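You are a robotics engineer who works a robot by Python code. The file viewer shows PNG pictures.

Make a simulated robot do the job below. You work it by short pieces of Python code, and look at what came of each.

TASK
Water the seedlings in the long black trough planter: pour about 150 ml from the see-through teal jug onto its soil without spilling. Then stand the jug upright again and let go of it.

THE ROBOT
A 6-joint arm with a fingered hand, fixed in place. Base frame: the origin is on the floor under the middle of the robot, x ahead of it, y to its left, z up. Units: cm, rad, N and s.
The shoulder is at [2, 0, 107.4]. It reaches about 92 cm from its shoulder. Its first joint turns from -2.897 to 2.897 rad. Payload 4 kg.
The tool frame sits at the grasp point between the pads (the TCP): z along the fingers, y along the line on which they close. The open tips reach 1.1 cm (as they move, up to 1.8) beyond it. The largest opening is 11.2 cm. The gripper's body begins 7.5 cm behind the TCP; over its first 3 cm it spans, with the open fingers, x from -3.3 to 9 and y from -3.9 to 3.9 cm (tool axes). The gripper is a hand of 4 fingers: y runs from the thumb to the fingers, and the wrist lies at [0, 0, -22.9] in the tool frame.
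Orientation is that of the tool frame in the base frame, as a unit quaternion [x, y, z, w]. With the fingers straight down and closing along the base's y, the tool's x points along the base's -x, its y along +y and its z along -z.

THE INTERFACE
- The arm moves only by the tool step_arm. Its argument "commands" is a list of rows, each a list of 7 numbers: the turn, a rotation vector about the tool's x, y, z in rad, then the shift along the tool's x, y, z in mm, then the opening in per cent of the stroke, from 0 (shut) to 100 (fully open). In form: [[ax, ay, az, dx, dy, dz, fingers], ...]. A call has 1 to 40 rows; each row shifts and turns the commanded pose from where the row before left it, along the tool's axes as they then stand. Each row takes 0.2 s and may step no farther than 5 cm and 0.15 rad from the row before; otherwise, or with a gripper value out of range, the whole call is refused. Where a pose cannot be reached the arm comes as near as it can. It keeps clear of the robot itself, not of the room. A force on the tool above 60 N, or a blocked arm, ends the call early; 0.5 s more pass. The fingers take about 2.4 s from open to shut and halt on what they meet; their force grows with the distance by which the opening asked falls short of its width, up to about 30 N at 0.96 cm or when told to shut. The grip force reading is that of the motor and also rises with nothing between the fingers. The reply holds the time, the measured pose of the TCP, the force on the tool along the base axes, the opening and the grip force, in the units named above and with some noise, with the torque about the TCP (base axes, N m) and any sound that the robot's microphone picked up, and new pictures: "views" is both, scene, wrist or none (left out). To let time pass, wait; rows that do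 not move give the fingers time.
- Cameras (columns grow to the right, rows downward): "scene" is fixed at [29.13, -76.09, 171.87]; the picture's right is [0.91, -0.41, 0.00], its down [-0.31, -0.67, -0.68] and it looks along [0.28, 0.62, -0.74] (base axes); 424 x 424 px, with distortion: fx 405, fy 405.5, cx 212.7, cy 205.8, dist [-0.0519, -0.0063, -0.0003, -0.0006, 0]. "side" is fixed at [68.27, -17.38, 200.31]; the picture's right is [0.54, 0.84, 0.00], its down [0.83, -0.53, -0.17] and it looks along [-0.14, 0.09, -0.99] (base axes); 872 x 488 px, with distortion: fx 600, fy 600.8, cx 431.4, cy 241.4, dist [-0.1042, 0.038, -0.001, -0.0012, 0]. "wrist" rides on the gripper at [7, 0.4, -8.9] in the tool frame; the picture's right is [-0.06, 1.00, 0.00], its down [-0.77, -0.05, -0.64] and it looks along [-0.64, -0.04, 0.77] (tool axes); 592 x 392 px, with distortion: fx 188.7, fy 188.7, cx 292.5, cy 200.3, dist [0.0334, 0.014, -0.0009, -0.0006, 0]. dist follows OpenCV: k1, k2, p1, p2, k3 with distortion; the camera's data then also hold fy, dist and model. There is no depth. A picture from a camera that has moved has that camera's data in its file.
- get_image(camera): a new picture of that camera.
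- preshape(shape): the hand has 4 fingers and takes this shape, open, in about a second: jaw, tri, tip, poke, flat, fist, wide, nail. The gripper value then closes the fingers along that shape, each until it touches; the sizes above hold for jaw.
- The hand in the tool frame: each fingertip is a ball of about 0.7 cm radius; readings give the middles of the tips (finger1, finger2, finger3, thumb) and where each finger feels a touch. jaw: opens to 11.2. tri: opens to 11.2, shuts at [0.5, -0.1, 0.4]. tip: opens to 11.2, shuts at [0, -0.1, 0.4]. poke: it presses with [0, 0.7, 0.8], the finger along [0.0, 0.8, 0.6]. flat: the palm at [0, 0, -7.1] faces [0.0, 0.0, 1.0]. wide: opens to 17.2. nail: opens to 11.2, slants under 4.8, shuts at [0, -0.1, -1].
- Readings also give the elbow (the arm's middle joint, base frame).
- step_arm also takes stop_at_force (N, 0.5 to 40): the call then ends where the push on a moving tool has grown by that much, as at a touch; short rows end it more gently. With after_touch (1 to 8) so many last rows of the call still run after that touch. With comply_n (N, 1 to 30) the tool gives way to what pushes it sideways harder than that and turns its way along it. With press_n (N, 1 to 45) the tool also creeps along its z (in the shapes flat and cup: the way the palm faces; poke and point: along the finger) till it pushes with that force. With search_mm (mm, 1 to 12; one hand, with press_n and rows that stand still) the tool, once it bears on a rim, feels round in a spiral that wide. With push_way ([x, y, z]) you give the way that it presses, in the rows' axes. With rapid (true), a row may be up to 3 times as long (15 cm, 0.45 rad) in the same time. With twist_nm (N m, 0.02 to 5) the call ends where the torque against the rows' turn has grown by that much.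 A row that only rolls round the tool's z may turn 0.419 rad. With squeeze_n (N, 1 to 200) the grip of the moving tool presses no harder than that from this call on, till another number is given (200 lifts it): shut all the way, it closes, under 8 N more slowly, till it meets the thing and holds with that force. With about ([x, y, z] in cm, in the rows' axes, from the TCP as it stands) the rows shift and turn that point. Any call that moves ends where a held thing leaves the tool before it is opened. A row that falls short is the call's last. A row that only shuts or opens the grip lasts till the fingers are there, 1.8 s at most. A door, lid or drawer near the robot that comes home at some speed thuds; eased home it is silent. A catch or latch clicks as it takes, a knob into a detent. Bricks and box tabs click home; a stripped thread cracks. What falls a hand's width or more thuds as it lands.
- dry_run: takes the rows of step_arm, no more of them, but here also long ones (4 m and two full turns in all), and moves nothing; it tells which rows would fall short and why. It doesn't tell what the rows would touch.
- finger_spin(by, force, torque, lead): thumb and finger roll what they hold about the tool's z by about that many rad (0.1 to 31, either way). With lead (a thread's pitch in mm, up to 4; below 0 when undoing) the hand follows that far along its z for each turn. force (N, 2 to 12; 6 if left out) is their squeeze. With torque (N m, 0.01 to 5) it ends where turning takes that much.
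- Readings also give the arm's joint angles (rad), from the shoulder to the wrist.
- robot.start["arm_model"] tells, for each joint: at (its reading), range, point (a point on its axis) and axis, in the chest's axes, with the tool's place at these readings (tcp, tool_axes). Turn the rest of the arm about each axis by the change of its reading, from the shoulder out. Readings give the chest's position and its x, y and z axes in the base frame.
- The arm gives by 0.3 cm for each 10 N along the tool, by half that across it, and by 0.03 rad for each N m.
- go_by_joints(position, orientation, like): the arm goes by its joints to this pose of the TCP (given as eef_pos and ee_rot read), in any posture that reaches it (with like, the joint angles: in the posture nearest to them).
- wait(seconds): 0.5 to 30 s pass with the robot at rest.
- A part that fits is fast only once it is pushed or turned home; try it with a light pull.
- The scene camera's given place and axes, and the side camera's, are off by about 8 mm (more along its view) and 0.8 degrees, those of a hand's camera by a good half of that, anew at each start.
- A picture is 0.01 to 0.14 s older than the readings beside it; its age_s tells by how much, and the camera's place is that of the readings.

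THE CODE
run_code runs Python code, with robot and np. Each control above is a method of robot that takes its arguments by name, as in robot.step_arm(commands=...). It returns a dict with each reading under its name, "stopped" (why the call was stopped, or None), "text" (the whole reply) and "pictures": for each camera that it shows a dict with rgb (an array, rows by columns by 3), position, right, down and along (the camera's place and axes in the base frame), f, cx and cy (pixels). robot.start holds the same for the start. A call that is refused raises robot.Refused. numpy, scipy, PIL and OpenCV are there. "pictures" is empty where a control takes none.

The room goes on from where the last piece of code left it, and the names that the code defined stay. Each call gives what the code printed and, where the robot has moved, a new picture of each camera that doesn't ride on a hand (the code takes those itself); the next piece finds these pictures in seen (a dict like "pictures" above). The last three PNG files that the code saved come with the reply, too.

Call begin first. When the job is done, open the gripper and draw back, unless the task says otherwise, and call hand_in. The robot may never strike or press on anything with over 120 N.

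Request:
begin()

```text
The code runs in /workdir/runs/start0.
clock: 0.0
eef_pos: [39.93, -1.15, 121.74]
ee_rot: [0.0, 1.0, 0.0, -0.001]
ft_force: [-0.9, 0.6, -0.4]
moment: [0.01, 0.04, -0.01]
width: 11.23
gripper_force: 0.1
shape: jaw
fingertips: [[1.95, 6.29, 0.53], [-0.06, 6.18, 0.5], [-1.93, 6.19, 0.5], [-0.01, -6.45, 0.33]]
joint angles: [0.03, 0.101, 0.0, 1.63, 0.0, 1.41, -1.6]
elbow: [9.68, -0.19, 145.7]
chest position: [0.1, 0.0, 107.44]
chest axes: [[1.0, 0.0, 0.0], [0.0, 1.0, 0.0], [0.0, 0.0, 1.0]]
at 0 s; pictures: scene, side
```

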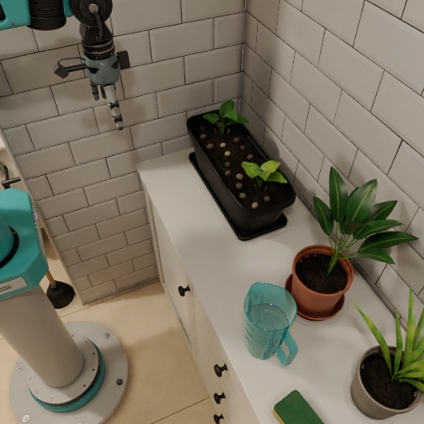

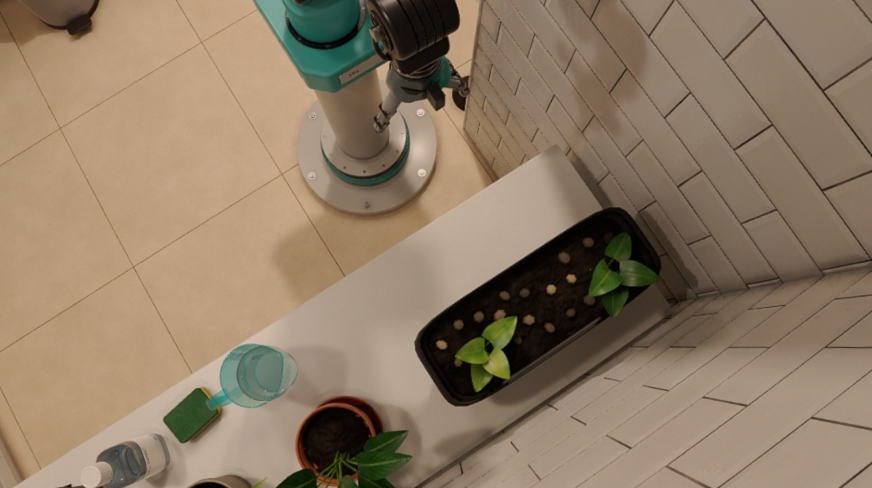

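```python
import numpy as np, cv2
from PIL import Image
s=robot.start
print({k:v for k,v in s.items() if k not in('pictures','text')})
for k,p in s['pictures'].items():
    print(k,{a:(b if a!='rgb' else b.shape) for a,b in p.items()})
r=robot.get_image(camera='wrist')
print({k:v for k,v in r.items() if k not in('pictures',)})
for k,p in r['pictures'].items():
    print(k,{a:(b if a!='rgb' else b.shape) for a,b in p.items()})
def crop(p,box,scale,name):
    im=Image.fromarray(p['rgb'] if isinstance(p,dict) else p).crop(box)
    im=im.resize((int(im.width*scale),int(im.height*scale)),Image.LANCZOS); im.save(name)
crop(s['pictures']['scene'],(220,250,340,380),8,'a.png')
crop(s['pictures']['side'],(180,320,330,440),8,'b.png')
crop(r['pictures']['wrist'],(0,0,592,392),2,'c.png')
```

```text
{'stopped': None, 'clock': 0.0, 'eef_pos': [39.93, -1.15, 121.74], 'ee_rot': [0.0, 1.0, 0.0, -0.001], 'ft_force': [-0.9, 0.6, -0.4], 'moment': [0.01, 0.04, -0.01], 'width': 11.23, 'gripper_force': 0.1, 'shape': 'jaw', 'fingertips': [[1.95, 6.29, 0.53], [-0.06, 6.18, 0.5], [-1.93, 6.19, 0.5], [-0.01, -6.45, 0.33]], 'joint angles': [0.03, 0.101, 0.0, 1.63, 0.0, 1.41, -1.6], 'elbow': [9.68, -0.19, 145.7], 'chest position': [0.1, 0.0, 107.44], 'chest axes': [[1.0, 0.0, 0.0], [0.0, 1.0, 0.0], [0.0, 0.0, 1.0]], 'arm_model': {'at': [0.02932, 0.10123, 0.0, 1.63049, -0.00017, 1.40988, -1.59977], 'range': [[-2.86234, 2.86234], [-1.46608, 2.05949], [0.0, 0.0], [0.03491, 2.56563], [-1.46608, 1.46608], [-2.00713, 2.00713], [-3.00197, 3.00197]], 'point': [[2.0, 0.0, -16.47], [2.0, 0.0, 0.0], [3.18, -0.03, 11.59], [9.63, -0.22, 38.27], [32.32, -0.89, 38.36], [39.98, -1.11, 37.12], [39.98, -1.11, 30.12]], 'axis': [[0.0, 0.0, -1.0], [0.0292, 0.9996, 0.0], [0.0, 0.0, 0.0], [0.0292, 0.9996, 0.0], [-0.1602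, 0.0047, -0.9871], [0.029, 0.9996, 0.0], [0.0001, 0.0, -1.0]], 'slides': [False, False, False, False, False, False, False], 'tcp': [39.98, -1.11, 14.25], 'tool_axes': [[-1.0, 0.0, -0.0001], [0.0, 1.0, 0.0], [0.0001, 0.0, -1.0]]}}
scene {'position': array([ 29.13, -76.09, 171.87]), 'right': array([ 0.9099, -0.4148,  0.    ]), 'down': array([-0.3055, -0.6701, -0.6765]), 'along': array([ 0.2806,  0.6155, -0.7365]), 'f': 405.0, 'cx': 212.7, 'cy': 205.8, 'fy': 405.5, 'dist': array([-0.0519, -0.0063, -0.0003, -0.0006,  0.    ]), 'model': 'radial', 'age_s': 0.044, 'rgb': (424, 424, 3)}
wrist {'position': array([ 32.96,  -0.69, 130.54]), 'right': array([ 6.240e-02,  9.981e-01, -7.000e-04]), 'down': array([ 0.7653, -0.0474,  0.642 ]), 'along': array([ 0.6407, -0.0406, -0.7667]), 'f': 188.7, 'cx': 292.5, 'cy': 200.3, 'fy': 188.7, 'dist': array([ 0.0334,  0.014 , -0.0009, -0.0006,  0.    ]), 'model': 'radial', 'age_s': 0.04, 'rgb': (392, 592, 3)}
side {'position': array([ 68.27, -17.38, 200.31]), 'right': array([0.5397, 0.8419, 0.    ]), 'down': array([ 0.8293, -0.5317, -0.1718]), 'along': array([-0.1446,  0.0927, -0.9851]), 'f': 600.0, 'cx': 431.4, 'cy': 241.4, 'fy': 600.8, 'dist': array([-0.1042,  0.038 , -0.001 , -0.0012,  0.    ]), 'model': 'radial', 'age_s': 0.048, 'rgb': (488, 872, 3)}
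{'stopped': None, 'text': 'taken', 'taken': ''}
wrist {'position': array([ 32.96,  -0.69, 130.54]), 'right': array([ 6.240e-02,  9.981e-01, -7.000e-04]), 'down': array([ 0.7653, -0.0474,  0.642 ]), 'along': array([ 0.6407, -0.0406, -0.7667]), 'f': 188.7, 'cx': 292.5, 'cy': 200.3, 'fy': 188.7, 'dist': array([ 0.0334,  0.014 , -0.0009, -0.0006,  0.    ]), 'model': 'radial', 'age_s': 0.04, 'rgb': (392, 592, 3)}
at 0 s; pictures: a.png, b.png, c.png
```

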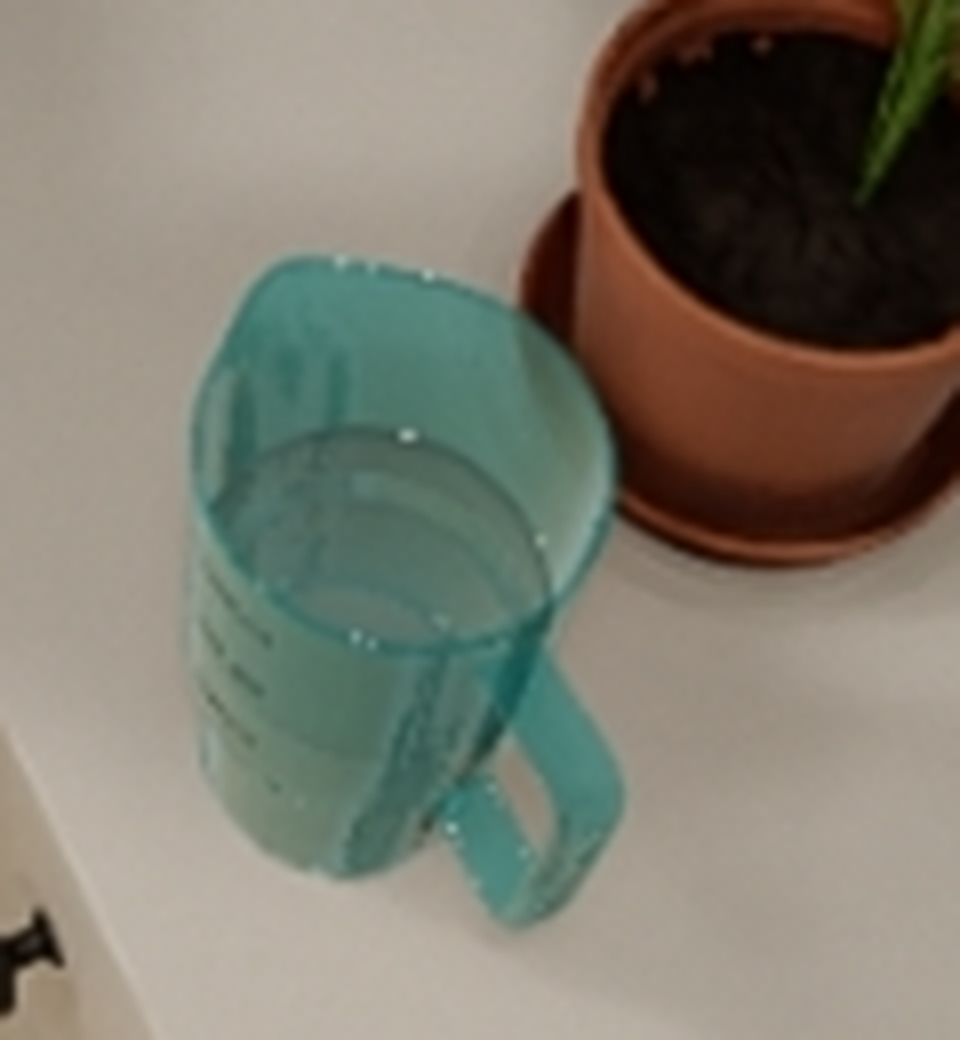

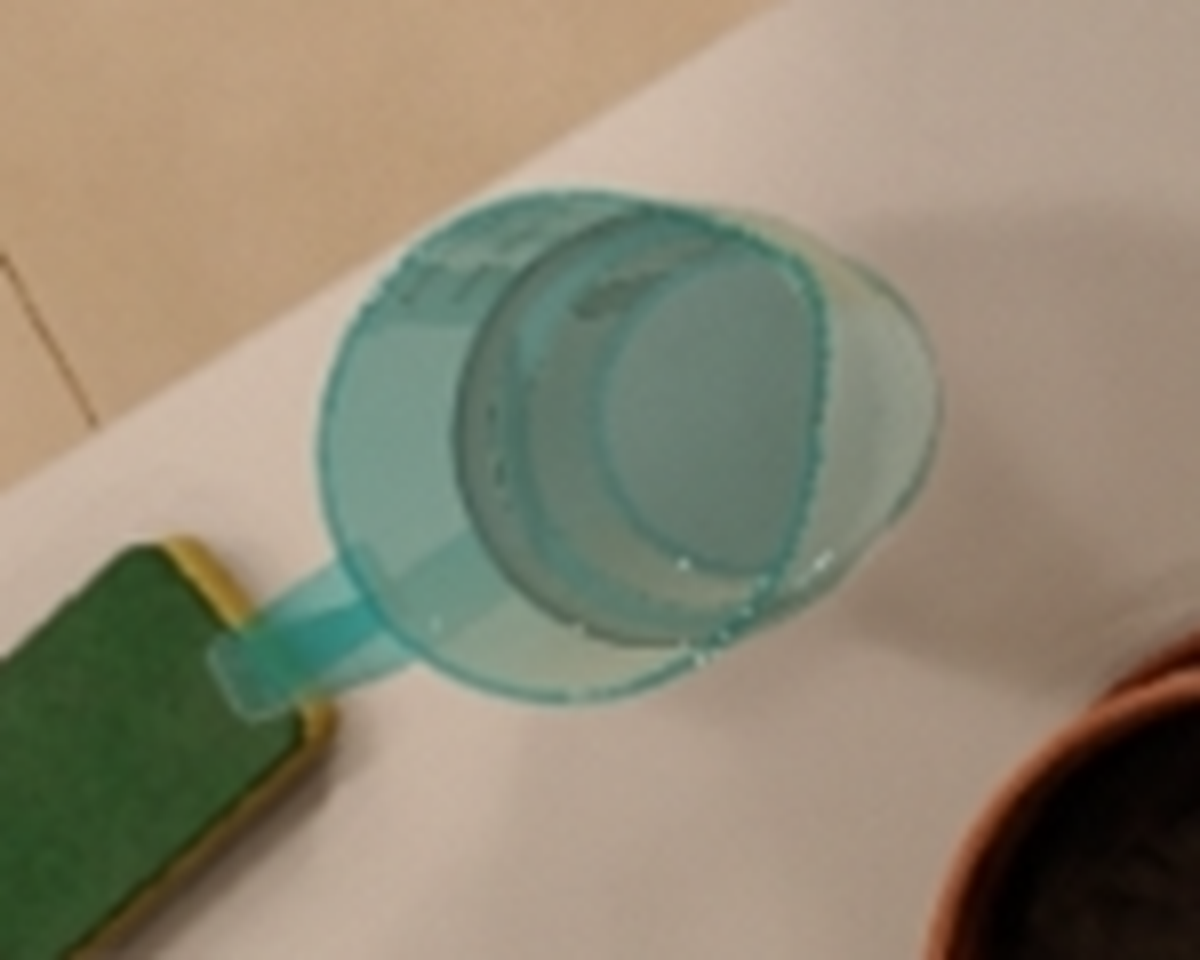

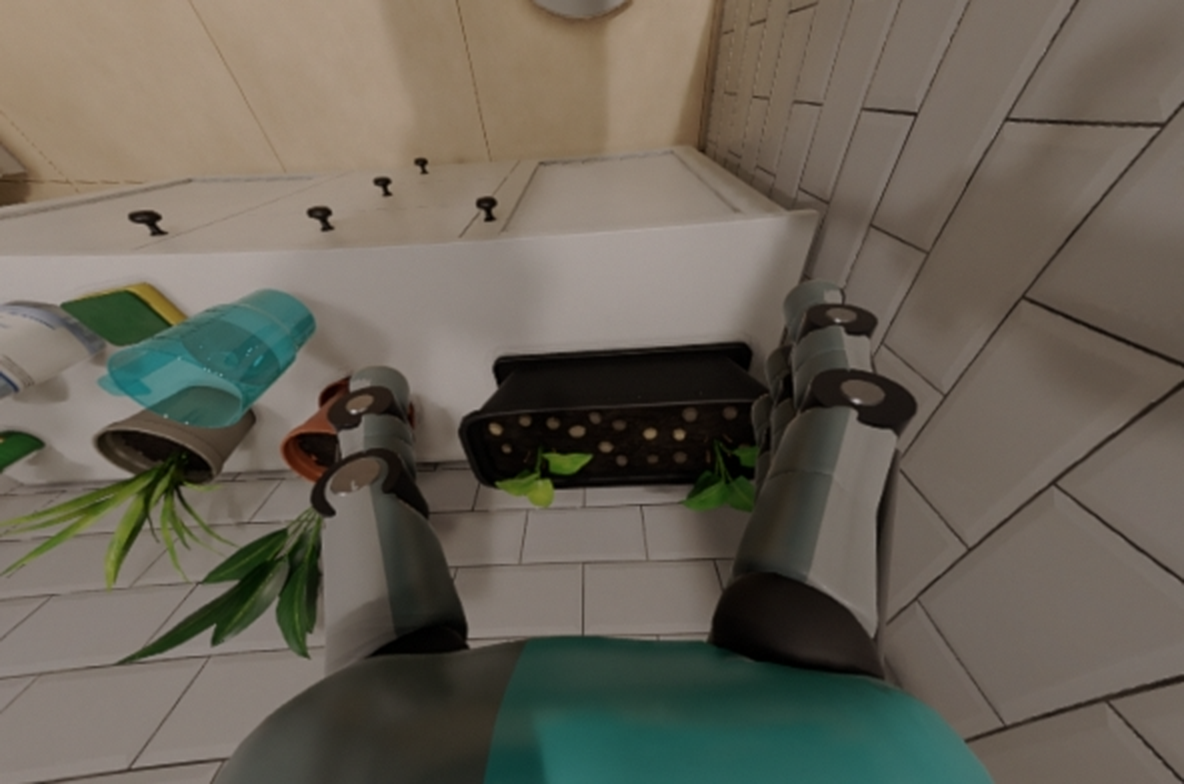

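```python
from scipy.spatial.transform import Rotation as Rot
from scipy.optimize import least_squares
np.set_printoptions(precision=2,suppress=True,linewidth=160)
def Kd(p): return np.array([[p['f'],0,p['cx']],[0,p.get('fy',p['f']),p['cy']],[0,0,1.]]),np.array(p['dist'],float)
def Rc(p): return np.array([p['right'],p['down'],p['along']],float)
def ray(p,uv):
    K,d=Kd(p); x=cv2.undistortPointsIter(np.array([[uv]],float),K,d,None,None,(3,100,1e-9))[0,0]
    v=Rc(p).T@np.array([x[0],x[1],1]); return np.array(p['position'],float),v/np.linalg.norm(v)
def proj(p,X):
    K,d=Kd(p); X=np.atleast_2d(X).astype(float); Y=(X-p['position'])@Rc(p).T
    return cv2.projectPoints(Y,np.zeros(3),np.zeros(3),K,d)[0][:,0]
def tri(*obs):
    A=np.zeros((3,3));b=np.zeros(3);rs=[ray(p,uv) for p,uv in obs]
    for o,v in rs:
        M=np.eye(3)-np.outer(v,v);A+=M;b+=M@o
    X=np.linalg.solve(A,b)
    return X,np.array([np.linalg.norm(np.cross(X-o,v)) for o,v in rs])
def onz(p,uv,z):
    o,v=ray(p,uv);return o+v*(z-o[2])/v[2]
S0=s['pictures']['scene'];D0=s['pictures']['side'];W0=r['pictures']['wrist']
print('spout',tri((S0,(220+295/8,250+258/8)),(D0,(180+812/8,320+275/8)),(W0,(120,211))))
print('cab corner',tri((S0,(137,165)),(D0,(556,144)),(W0,(409,105))))
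print('handle',tri((S0,(220+600/8,250+800/8)),(D0,(180+235/8,320+680/8))))
print('pebble',tri((S0,(254,205)),(D0,(441,345)),(W0,(248,214.5))))
crop(S0,(170,90,310,250),6,'a.png')
crop(D0,(400,190,690,420),4,'b.png')
```

```text
spout (array([ 56.84, -38.75, 100.54]), array([1.16, 0.68, 1.73]))
cab corner (array([47.5 , 26.56, 81.23]), array([0.77, 0.3 , 0.91]))
handle (array([ 56.4 , -54.29,  97.74]), array([0.24, 0.24]))
pebble (array([ 68.86, -15.37,  93.4 ]), array([0.48, 0.55, 0.42]))
at 0 s; pictures: a.png, b.png
```

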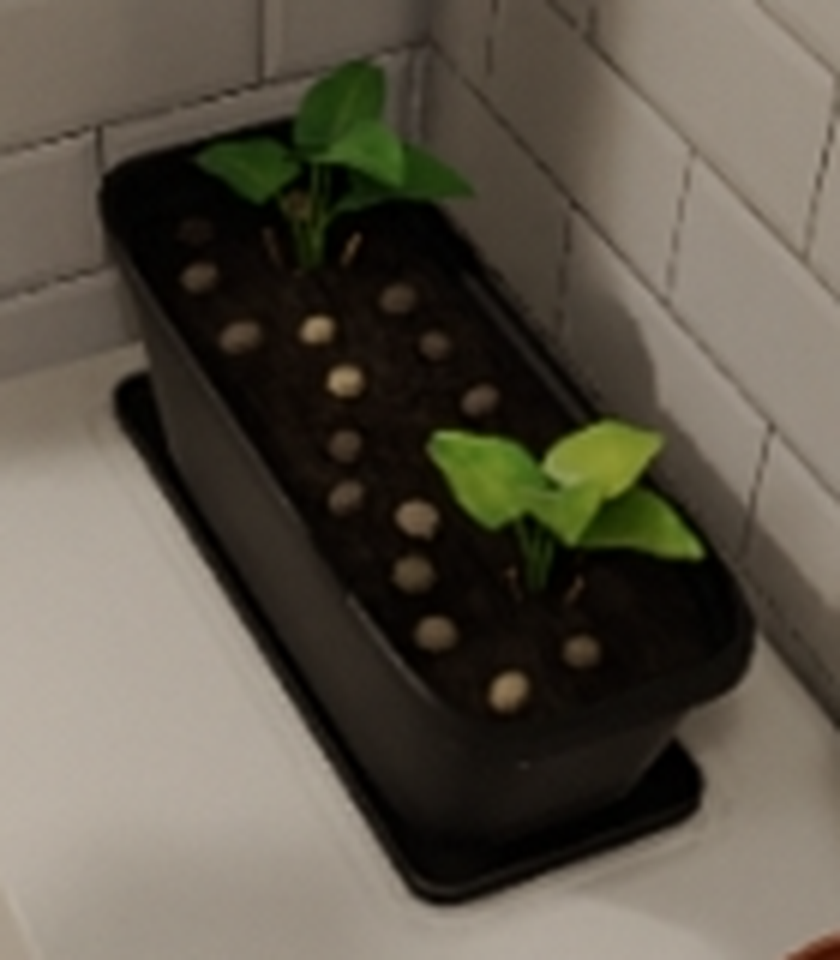

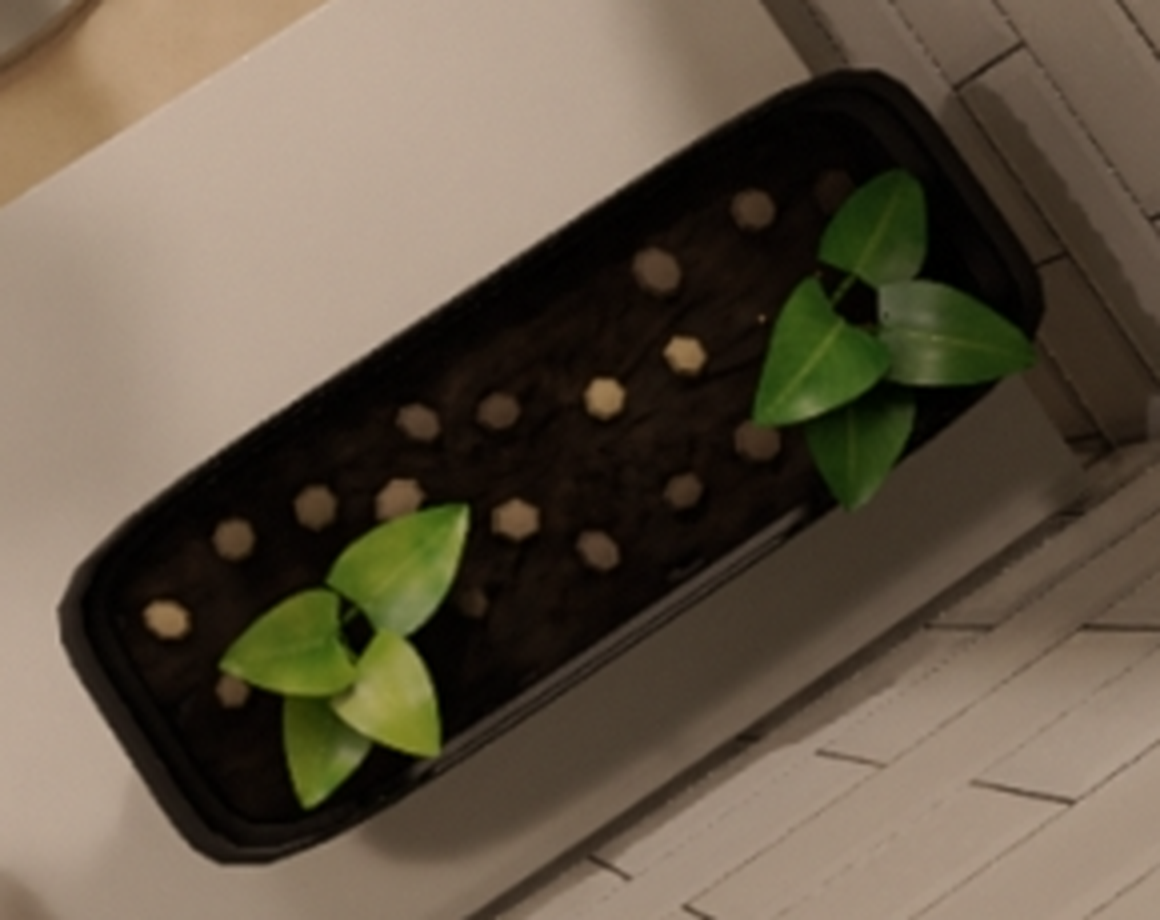

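```python
am=s['arm_model']; chest=np.array([0,0,107.44])
AT=np.array(am['at']);PT=np.array(am['point'])+chest;AX=np.array(am['axis']);RG=np.array(am['range'])
T0p=np.array(am['tcp'])+chest;T0R=np.array(am['tool_axes']).T
def fk(q,all=False):
    R=np.eye(3);t=np.zeros(3);pts=[]
    for i in range(7):
        pts.append(R@PT[i]+t)
        if np.linalg.norm(AX[i])<.5: continue
        Ri=Rot.from_rotvec(AX[i]/np.linalg.norm(AX[i])*(q[i]-AT[i])).as_matrix()
        t=t+R@(PT[i]-Ri@PT[i]);R=R@Ri
    if all: return R@T0p+t,R@T0R,np.array(pts)
    return R@T0p+t,R@T0R
idx=[0,1,3,4,5,6]
def ik(p,R,q0):
    def f(x):
        q=np.zeros(7);q[idx]=x;pp,RR=fk(q)
        return np.r_[pp-p,30*Rot.from_matrix(RR@R.T).as_rotvec()]
    x0=np.clip(np.array(q0)[idx],RG[idx,0]+1e-3,RG[idx,1]-1e-3)
    o=least_squares(f,x0,bounds=(RG[idx,0],RG[idx,1]));q=np.zeros(7);q[idx]=o.x
    return q,np.linalg.norm(o.fun)
def ori(head,pitch,roll=0):
    # tool z heading (deg), pitched down by pitch (deg); camera on top for roll 0
    h,p=np.radians([head,pitch])
    z=np.array([np.cos(h)*np.cos(p),np.sin(h)*np.cos(p),-np.sin(p)])
    x=np.array([np.cos(h)*np.sin(p),np.sin(h)*np.sin(p),np.cos(p)])
    return np.c_[x,np.cross(z,x),z]@Rot.from_euler('z',roll,degrees=True).as_matrix()
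qn=np.array([0.6,0.5,0,2,0,-0.5,1.54])
for nm,p,R in [('look',[42,-34,108],ori(-35,10)),('look2',[40,-45,105],ori(0,5)),('g-30',[56.5,-45,90],ori(-30,0)),('g0',[56.5,-45,90],ori(0,0)),('g0p',[56.5,-45,90],ori(0,20)),('g30',[56.5,-45,90],ori(30,0)),('g90',[56.5,-54,93],ori(90,0)),('g90d',[56.5,-54,93],ori(90,45)),('p',[73,-6,106],ori(0,0,-60)),('p',[73,-6,106],ori(0,0,60))]:
    q,e=ik(np.array(p,float),R,qn);print(nm,q,round(e,2),fk(q,True)[2][3:6].round(0).tolist())
for i in range(3):
    w=robot.wait(seconds=3);print(w['text'])
```

```text
look [ 0.99  0.57  0.    2.51 -1.01 -1.12  0.54] 0.0 [[15.0, -20.0, 138.0], [18.0, -24.0, 116.0], [24.0, -21.0, 112.0]]
look2 [ 1.41  0.95  0.    1.77 -1.42 -0.11  0.44] 0.0 [[8.0, -33.0, 127.0], [10.0, -46.0, 108.0], [17.0, -45.0, 107.0]]
g-30 [ 0.91  1.29  0.    1.63 -1.07 -1.13  0.54] 0.0 [[26.0, -30.0, 115.0], [31.0, -37.0, 94.0], [37.0, -34.0, 90.0]]
g0 [ 1.1   1.43  0.    1.18 -1.32 -0.41  0.58] 0.0 [[20.0, -35.0, 109.0], [26.0, -48.0, 92.0], [34.0, -45.0, 90.0]]
g0p [ 1.05  1.2   0.    1.35 -0.99 -0.2   0.74] 0.0 [[21.0, -33.0, 118.0], [28.0, -46.0, 101.0], [35.0, -45.0, 98.0]]
g30 [ 1.12  1.71  0.    0.3  -1.47  0.02  1.13] 5.51 [[19.0, -34.0, 98.0], [28.0, -54.0, 92.0], [36.0, -51.0, 92.0]]
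g90 [ 1.1   1.34  0.    0.86 -1.47  0.59  0.6 ] 33.8 [[20.0, -34.0, 113.0], [29.0, -53.0, 102.0], [36.0, -50.0, 102.0]]
g90d [ 1.01  1.26  0.    0.65 -1.13  1.1   0.17] 21.25 [[22.0, -32.0, 116.0], [34.0, -51.0, 112.0], [42.0, -50.0, 111.0]]
p [ 0.18  0.84  0.    1.82 -0.38 -1.06  0.19] 0.0 [[33.0, -6.0, 131.0], [46.0, -8.0, 112.0], [50.0, -6.0, 106.0]]
p [ 0.18  0.84  0.    1.82 -0.38 -1.06  2.28] 0.0 [[33.0, -6.0, 131.0], [46.0, -8.0, 112.0], [50.0, -6.0, 106.0]]
clock: 3.0
eef_pos: [39.93, -1.15, 121.74]
ee_rot: [0.0, 1.0, 0.0, -0.001]
ft_force: [-0.8, -0.8, 0.8]
mean force: [0.0, -0.05, 0.05]
moment: [-0.03, -0.01, -0.02]
width: 11.23
gripper_force: 0.1
shape: jaw
fingertips: [[1.95, 6.29, 0.53], [-0.06, 6.18, 0.5], [-1.93, 6.19, 0.5], [-0.01, -6.45, 0.33]]
joint angles: [0.03, 0.101, 0.0, 1.63, 0.0, 1.41, -1.6]
elbow: [9.68, -0.19, 145.7]
chest position: [0.1, 0.0, 107.44]
chest axes: [[1.0, 0.0, 0.0], [0.0, 1.0, 0.0], [0.0, 0.0, 1.0]]
clock: 6.0
eef_pos: [39.93, -1.15, 121.74]
ee_rot: [0.0, 1.0, 0.0, -0.001]
ft_force: [0.0, -0.2, 0.3]
mean force: [-0.02, 0.02, 0.02]
moment: [0.0, -0.02, -0.02]
width: 11.23
gripper_force: 0.1
shape: jaw
fingertips: [[1.95, 6.29, 0.53], [-0.06, 6.18, 0.5], [-1.93, 6.19, 0.5], [-0.01, -6.45, 0.33]]
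joint angles: [0.03, 0.101, 0.0, 1.63, 0.0, 1.41, -1.6]
elbow: [9.68, -0.19, 145.7]
chest position: [0.1, 0.0, 107.44]
chest axes: [[1.0, 0.0, 0.0], [0.0, 1.0, 0.0], [0.0, 0.0, 1.0]]
clock: 9.0
eef_pos: [39.93, -1.15, 121.74]
ee_rot: [0.0, 1.0, 0.0, -0.001]
ft_force: [-0.3, 0.1, 0.3]
mean force: [0.03, 0.1, -0.02]
moment: [-0.03, -0.02, -0.01]
width: 11.23
gripper_force: 0.0
shape: jaw
fingertips: [[1.95, 6.29, 0.53], [-0.06, 6.18, 0.5], [-1.93, 6.19, 0.5], [-0.01, -6.45, 0.33]]
joint angles: [0.03, 0.101, 0.0, 1.63, 0.0, 1.41, -1.6]
elbow: [9.68, -0.19, 145.7]
chest position: [0.1, 0.0, 107.44]
chest axes: [[1.0, 0.0, 0.0], [0.0, 1.0, 0.0], [0.0, 0.0, 1.0]]
at 9 s; pictures: scene, side
```

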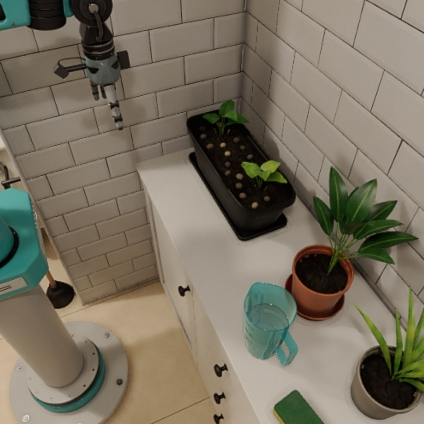

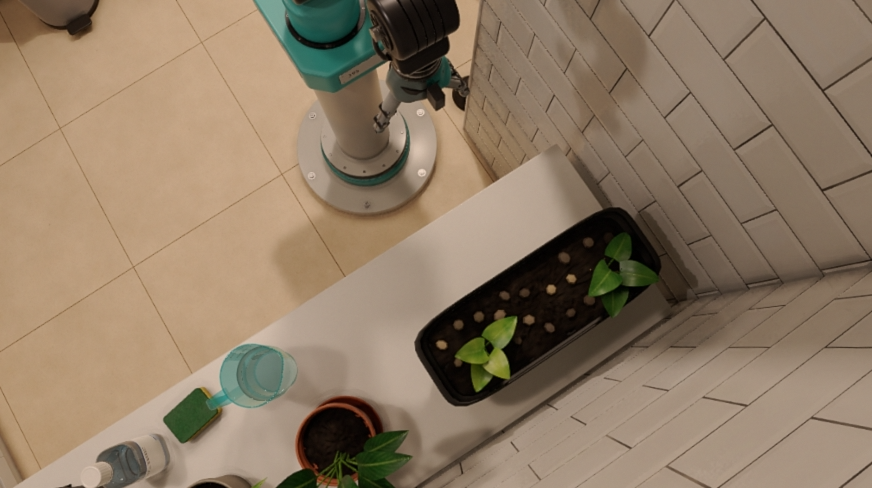

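```python
last=w
def pose(r=None):
    r=r or last; return np.array(r['eef_pos'],float),Rot.from_quat(r['ee_rot']).as_matrix()
def rows_path(ps,Rs,g):
    out=[]
    for i in range(1,len(ps)):
        rv=Rot.from_matrix(Rs[i-1].T@Rs[i]).as_rotvec();d=Rs[i-1].T@(ps[i]-ps[i-1])*10
        out.append([*map(float,rv),*map(float,d),float(g)])
    return out
def line(p0,R0,p1,R1,step=3,astep=0.1,ease=False):
    rv=Rot.from_matrix(R0.T@R1).as_rotvec();p1=np.array(p1,float)
    n=max(1,int(np.ceil(max(np.linalg.norm(p1-p0)/step,np.linalg.norm(rv)/astep)*(1.57 if ease else 1))))
    ts=np.linspace(0,1,n+1)
    if ease: ts=(1-np.cos(np.pi*ts))/2
    return [p0+(p1-p0)*t for t in ts],[R0@Rot.from_rotvec(rv*t).as_matrix() for t in ts]
def brief(r):
    print({k:r.get(k) for k in('clock','stopped','eef_pos','ee_rot','ft_force','mean force','moment','width','gripper_force','joint angles') if r.get(k) is not None})
G=100
def run(rows,**kw):
    global last
    for i in range(0,len(rows),40):
        last=robot.step_arm(commands=rows[i:i+40],**kw)
        if last['stopped']: print('STOPPED',last['text']);break
    return last
def move(p,R=None,step=3,astep=0.1,ease=False,quiet=False,**kw):
    p0,R0=pose();R=R0 if R is None else R
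    ps,Rs=line(p0,R0,p,R,step,astep,ease);run(rows_path(ps,Rs,G),**kw)
    p1,R1=pose()
    if not quiet: brief(last);print('  err',p1-p,np.degrees(Rot.from_matrix(R1@R.T).as_rotvec()))
    return last
def pic(c='wrist'): return robot.get_image(camera=c)['pictures'][c]
Rd=pose()[1]
move([56,0,118],Rd);W1=pic()
move([50,-25,120],Rd);W2=pic()
move([46,-45,114],Rd);W3=pic()
for i,p in enumerate((W1,W2,W3)): crop(p,(0,0,592,392),2,'abc'[i]+'.png')
```

```text
{'clock': 10.6, 'eef_pos': [56.15, -0.05, 117.79], 'ee_rot': [0.0, 1.0, 0.0, -0.001], 'ft_force': [0.0, 0.1, -0.8], 'moment': [0.0, -0.01, -0.02], 'width': 11.23, 'gripper_force': 0.0, 'joint angles': [-0.002, 0.562, 0.0, 1.049, -0.002, 1.532, -1.567]}
  err [ 0.15 -0.05 -0.21] [0. 0. 0.]
{'clock': 13.0, 'eef_pos': [49.96, -24.95, 120.13], 'ee_rot': [0.0, 1.0, 0.0, -0.001], 'ft_force': [-0.1, 0.2, 0.4], 'moment': [0.03, 0.02, -0.02], 'width': 11.23, 'gripper_force': 0.1, 'joint angles': [0.482, 0.569, 0.0, 0.963, -0.019, 1.609, -2.033]}
  err [-0.04  0.05  0.13] [0. 0. 0.]
{'clock': 15.2, 'eef_pos': [45.93, -44.96, 113.86], 'ee_rot': [0.0, 1.0, 0.0, -0.001], 'ft_force': [-0.5, 0.9, -0.9], 'moment': [-0.02, 0.02, 0.02], 'width': 11.23, 'gripper_force': 0.0, 'joint angles': [0.796, 1.014, 0.0, 0.272, 0.0, 1.854, -2.368]}
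  err [-0.07  0.04 -0.14] [0. 0. 0.]
at 15 s; pictures: scene, side, a.png, b.png, c.png
```

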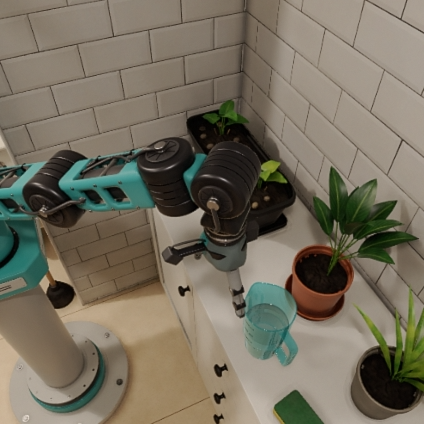

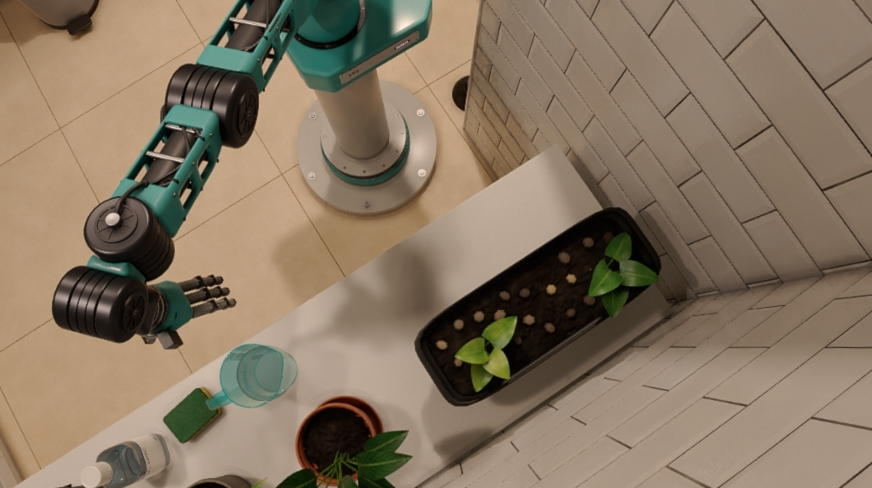

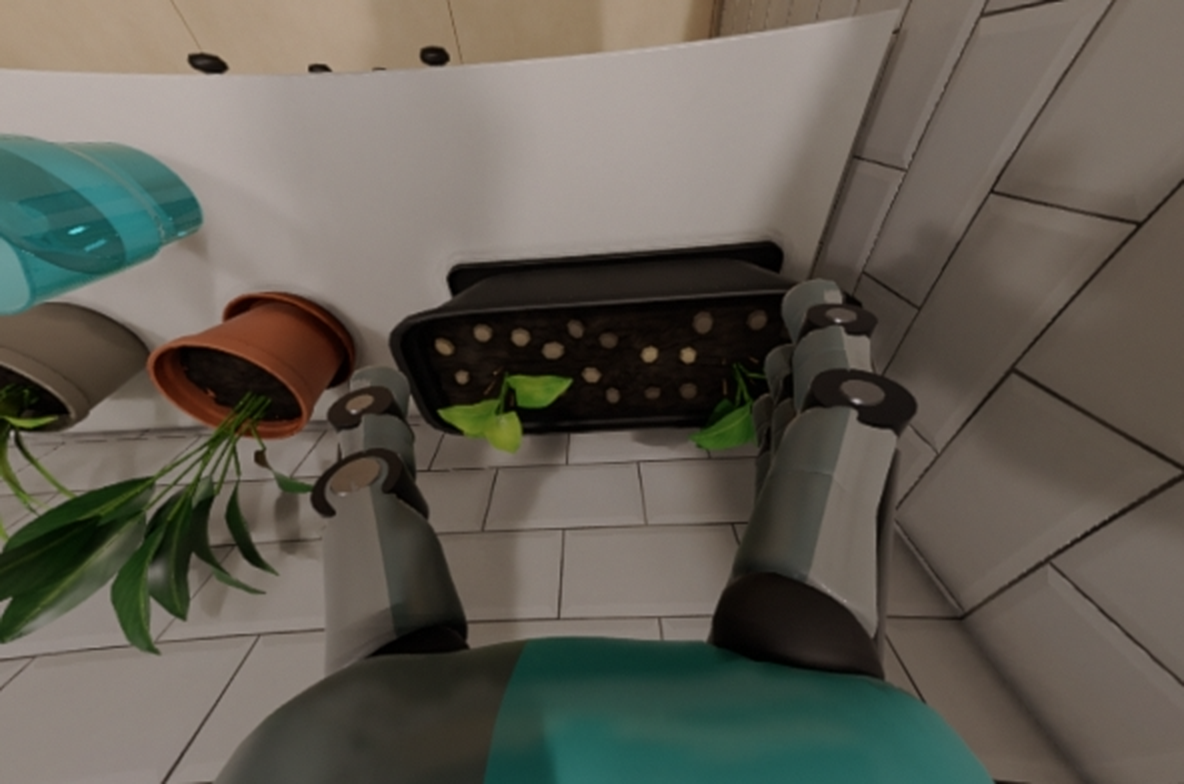

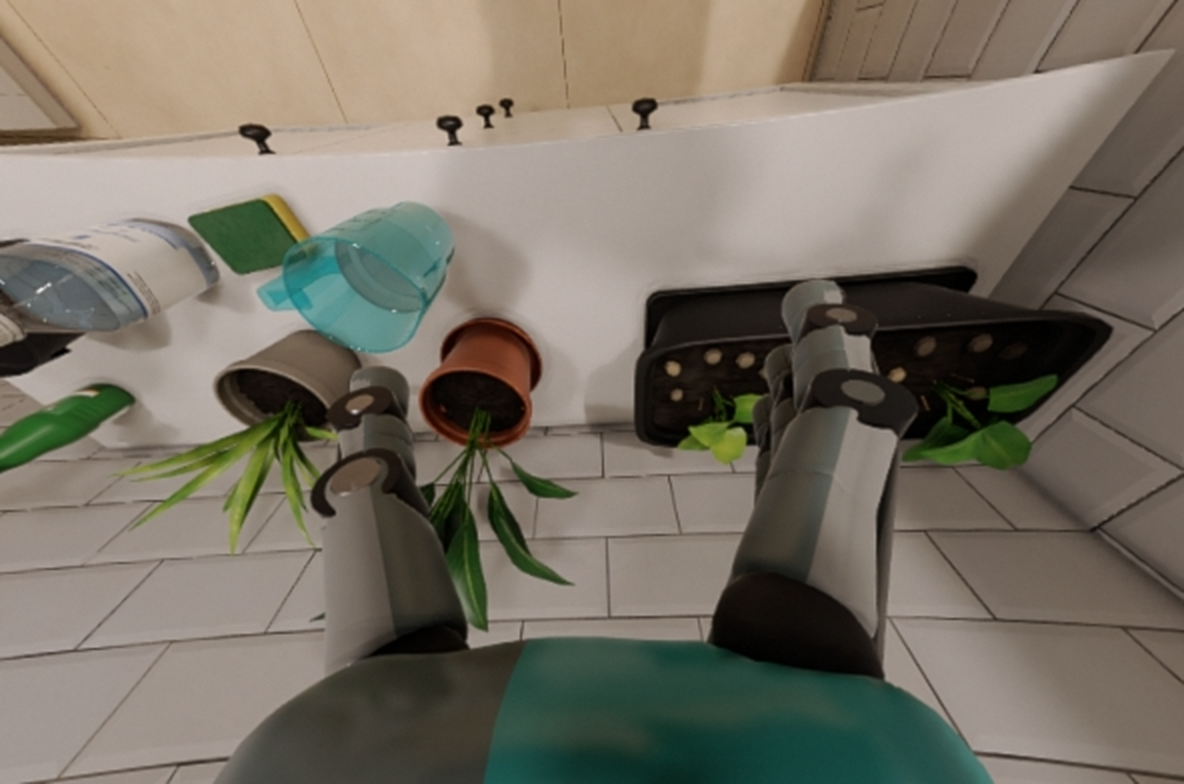

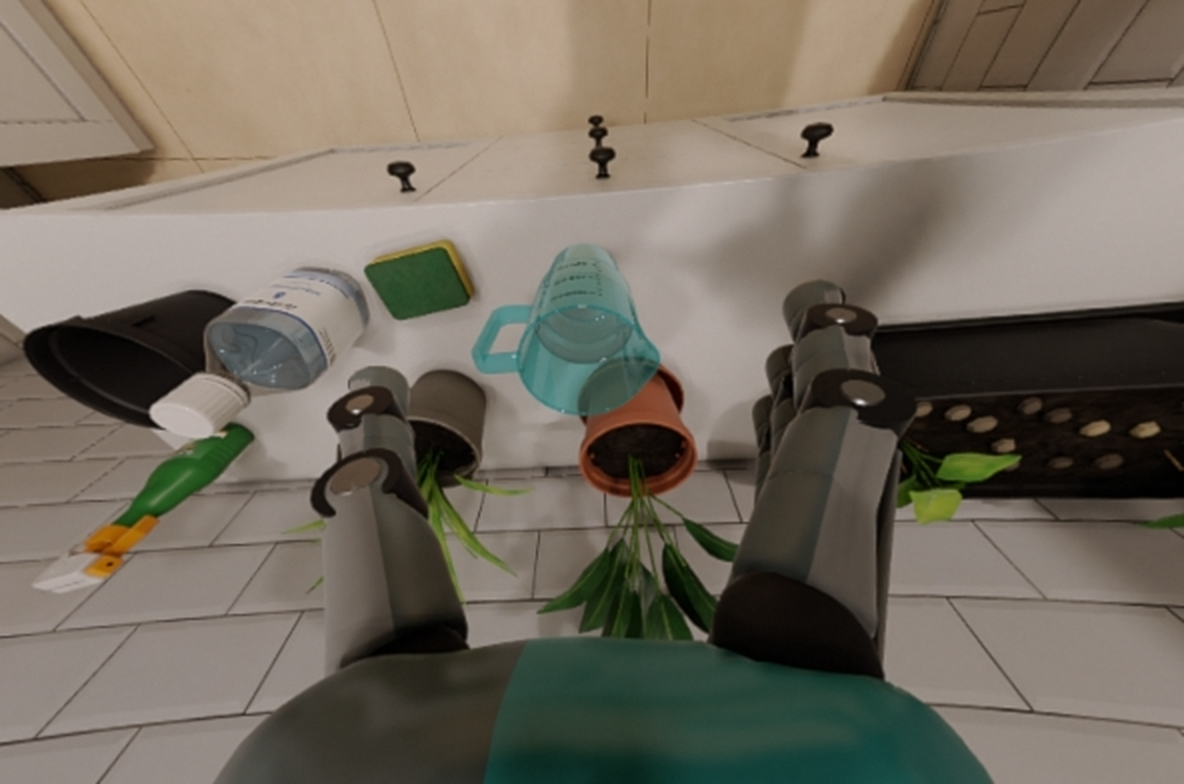

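```python
def check(ps,Rs,q=None,show=True):
    q=np.array(last['joint angles']) if q is None else q;Q=[];E=[]
    for p,R in zip(ps,Rs):
        q,e=ik(p,R,q);Q.append(q);E.append(e)
    Q=np.array(Q)
    if show: print('maxerr',round(max(E),2),'qmin',Q.min(0),'qmax',Q.max(0),'maxstep',np.abs(np.diff(Q,axis=0)).max())
    return Q,max(E)
move([38,-28,116],Rd)
Ra=Rd@Rot.from_euler('z',100,degrees=True).as_matrix()
Rb=ori(-30,90)
p0,R0=pose()
print(check(*line(p0,R0,p0,Ra))[0][-1])
Q,e=check(*line(p0,Ra,p0,Rb));print(Q[-1])
Q,e=check(*line(p0,Rb,[43,-40,102],ori(-20,10)),q=Q[-1]);print(Q[-1])
print(Rb)
```

```text
{'clock': 17.4, 'eef_pos': [38.27, -28.11, 116.0], 'ee_rot': [0.0, 1.0, -0.001, -0.001], 'ft_force': [1.1, -0.2, 0.1], 'moment': [-0.01, -0.01, 0.0], 'width': 11.23, 'gripper_force': 0.1, 'joint angles': [0.66, 0.318, 0.0, 1.517, 0.002, 1.306, -2.232]}
  err [ 0.27 -0.11  0.  ] [-0.11  0.    0.  ]
maxerr 0.0 qmin [ 0.66  0.32  0.    1.51  0.    1.31 -2.24] qmax [ 0.66  0.32  0.    1.51  0.01  1.31 -0.49] maxstep 0.09728675308021073
[ 0.66  0.32  0.    1.51  0.    1.31 -0.49]
maxerr 0.0 qmin [ 0.66  0.32  0.    1.51 -0.    1.31 -0.49] qmax [0.66 0.32 0.   1.51 0.   1.31 1.44] maxstep 0.09629399204478467
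[ 0.66  0.32  0.    1.51 -0.    1.31  1.44]
maxerr 0.0 qmin [ 0.66  0.23  0.    1.51 -1.29 -0.67  0.23] qmax [ 1.22  0.85  0.    2.25 -0.    1.31  1.45] maxstep 0.206371558155841
[ 1.22  0.85  0.    2.22 -1.29 -0.67  0.23]
[[ 0.87 -0.5   0.  ]
 [-0.5  -0.87 -0.  ]
 [ 0.    0.   -1.  ]]
at 17 s; pictures: scene, side
```

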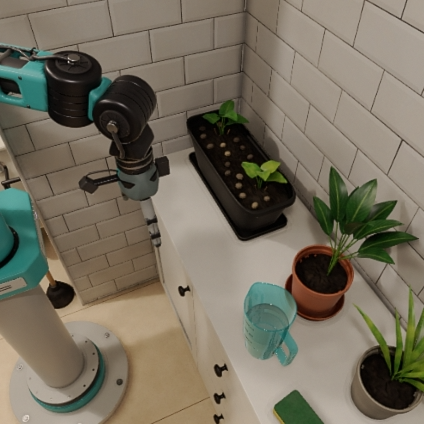

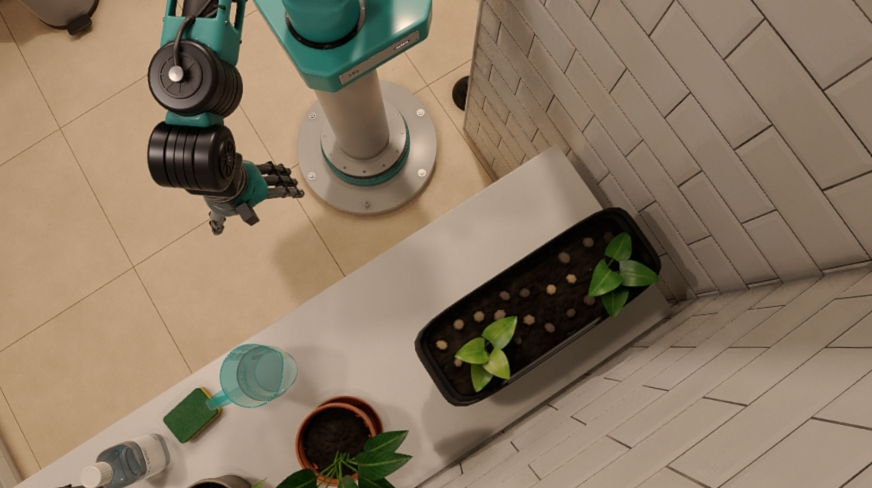

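```python
move(p0,Ra,astep=0.14);move(p0,Rb,astep=0.14)
move([43,-40,102],ori(-20,15),astep=0.08);W4=pic()
crop(W4,(0,0,592,392),2,'a.png')
```

```text
{'clock': 20.5, 'eef_pos': [38.05, -28.09, 116.05], 'ee_rot': [0.767, 0.641, 0.001, -0.001], 'ft_force': [0.6, -0.1, -0.5], 'moment': [0.03, 0.02, 0.02], 'width': 11.23, 'gripper_force': 0.2, 'joint angles': [0.665, 0.318, 0.0, 1.517, -0.01, 1.307, -0.476]}
  err [-0.22  0.02  0.05] [ 0.16 -0.13 -0.23]
{'clock': 23.6, 'eef_pos': [38.25, -28.16, 116.04], 'ee_rot': [0.966, -0.258, 0.002, -0.001], 'ft_force': [-0.3, -0.5, -0.6], 'moment': [0.01, 0.02, 0.0], 'width': 11.23, 'gripper_force': 0.1, 'joint angles': [0.66, 0.319, 0.0, 1.513, -0.005, 1.307, 1.438]}
  err [-0.02 -0.05  0.04] [ 0.05 -0.25  0.09]
{'clock': 27.4, 'eef_pos': [43.01, -39.88, 102.0], 'ee_rot': [0.784, -0.136, 0.596, 0.107], 'ft_force': [-0.7, 0.1, 0.3], 'moment': [0.01, -0.02, -0.02], 'width': 11.23, 'gripper_force': 0.0, 'joint angles': [1.192, 0.761, 0.0, 2.208, -1.093, -0.627, 0.428]}
  err [0.01 0.12 0.  ] [-0.15  0.54  0.07]
at 27 s; pictures: scene, side, a.png
```

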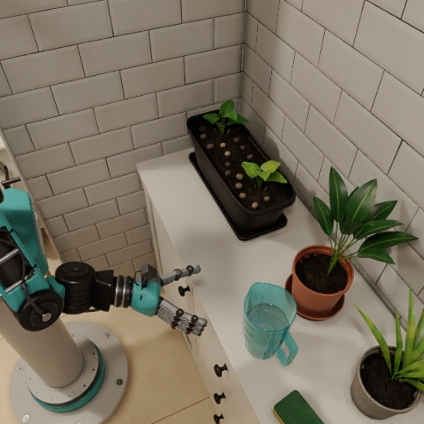

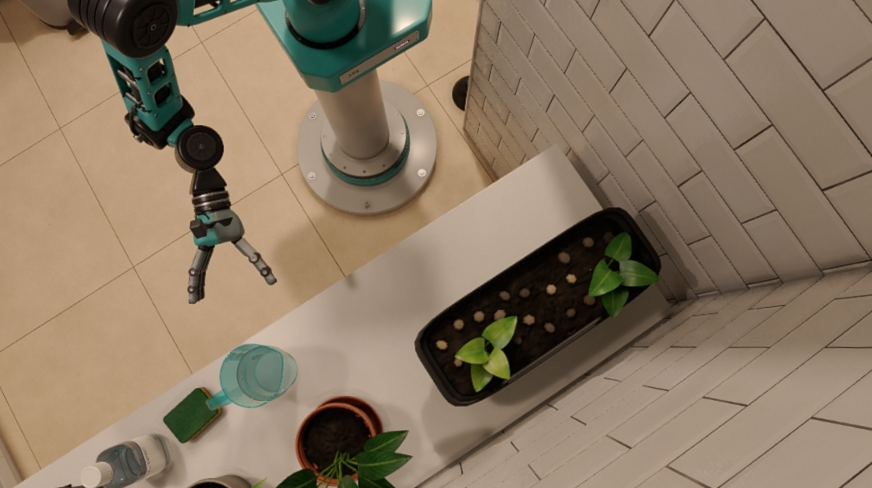

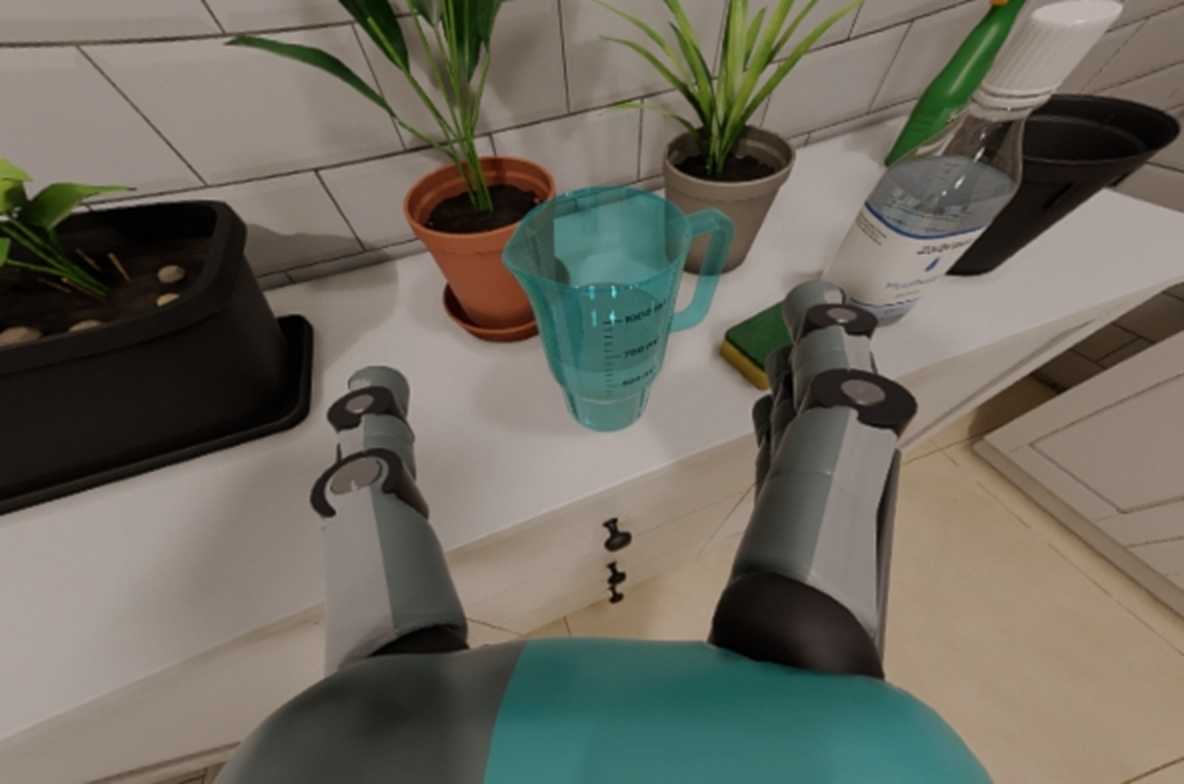

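```python
crop(W4,(240,80,380,225),7,'a.png')
for p,R in [([44,-43,91],ori(-12,0)),([46,-38,90],ori(-35,0))]:
    Q,e=check(*line(*pose(),p,R));print(Q[-1])
move([44,-43,91],ori(-12,0),astep=0.06);W5=pic()
crop(W5,(0,0,592,392),2,'b.png')
crop(W5,(210,0,400,200),5,'c.png')
```

```text
maxerr 2.08 qmin [ 1.19  0.76  0.    1.8  -1.47 -0.63  0.07] qmax [ 1.27  1.27  0.    2.21 -1.09 -0.49  0.43] maxstep 0.1881452151335936
[ 1.27  1.27  0.    1.8  -1.47 -0.49  0.11]
maxerr 5.81 qmin [ 0.97  0.76  0.    2.05 -1.47 -1.2  -0.01] qmax [ 1.19  1.21  0.    2.25 -1.09 -0.63  0.43] maxstep 0.2454849714412125
[ 0.97  1.21  0.    2.05 -1.47 -1.2   0.06]
{'clock': 28.7, 'eef_pos': [43.72, -42.09, 94.65], 'ee_rot': [0.733, -0.095, 0.669, 0.086], 'ft_force': [-0.4, -0.2, -0.4], 'moment': [0.01, 0.01, 0.04], 'width': 11.23, 'gripper_force': 0.0, 'joint angles': [1.262, 1.147, 0.0, 1.993, -1.461, -0.56, 0.061]}
  err [-0.28  0.91  3.65] [ 1.27  5.08 -2.71]
at 29 s; pictures: scene, side, a.png, b.png, c.png
```

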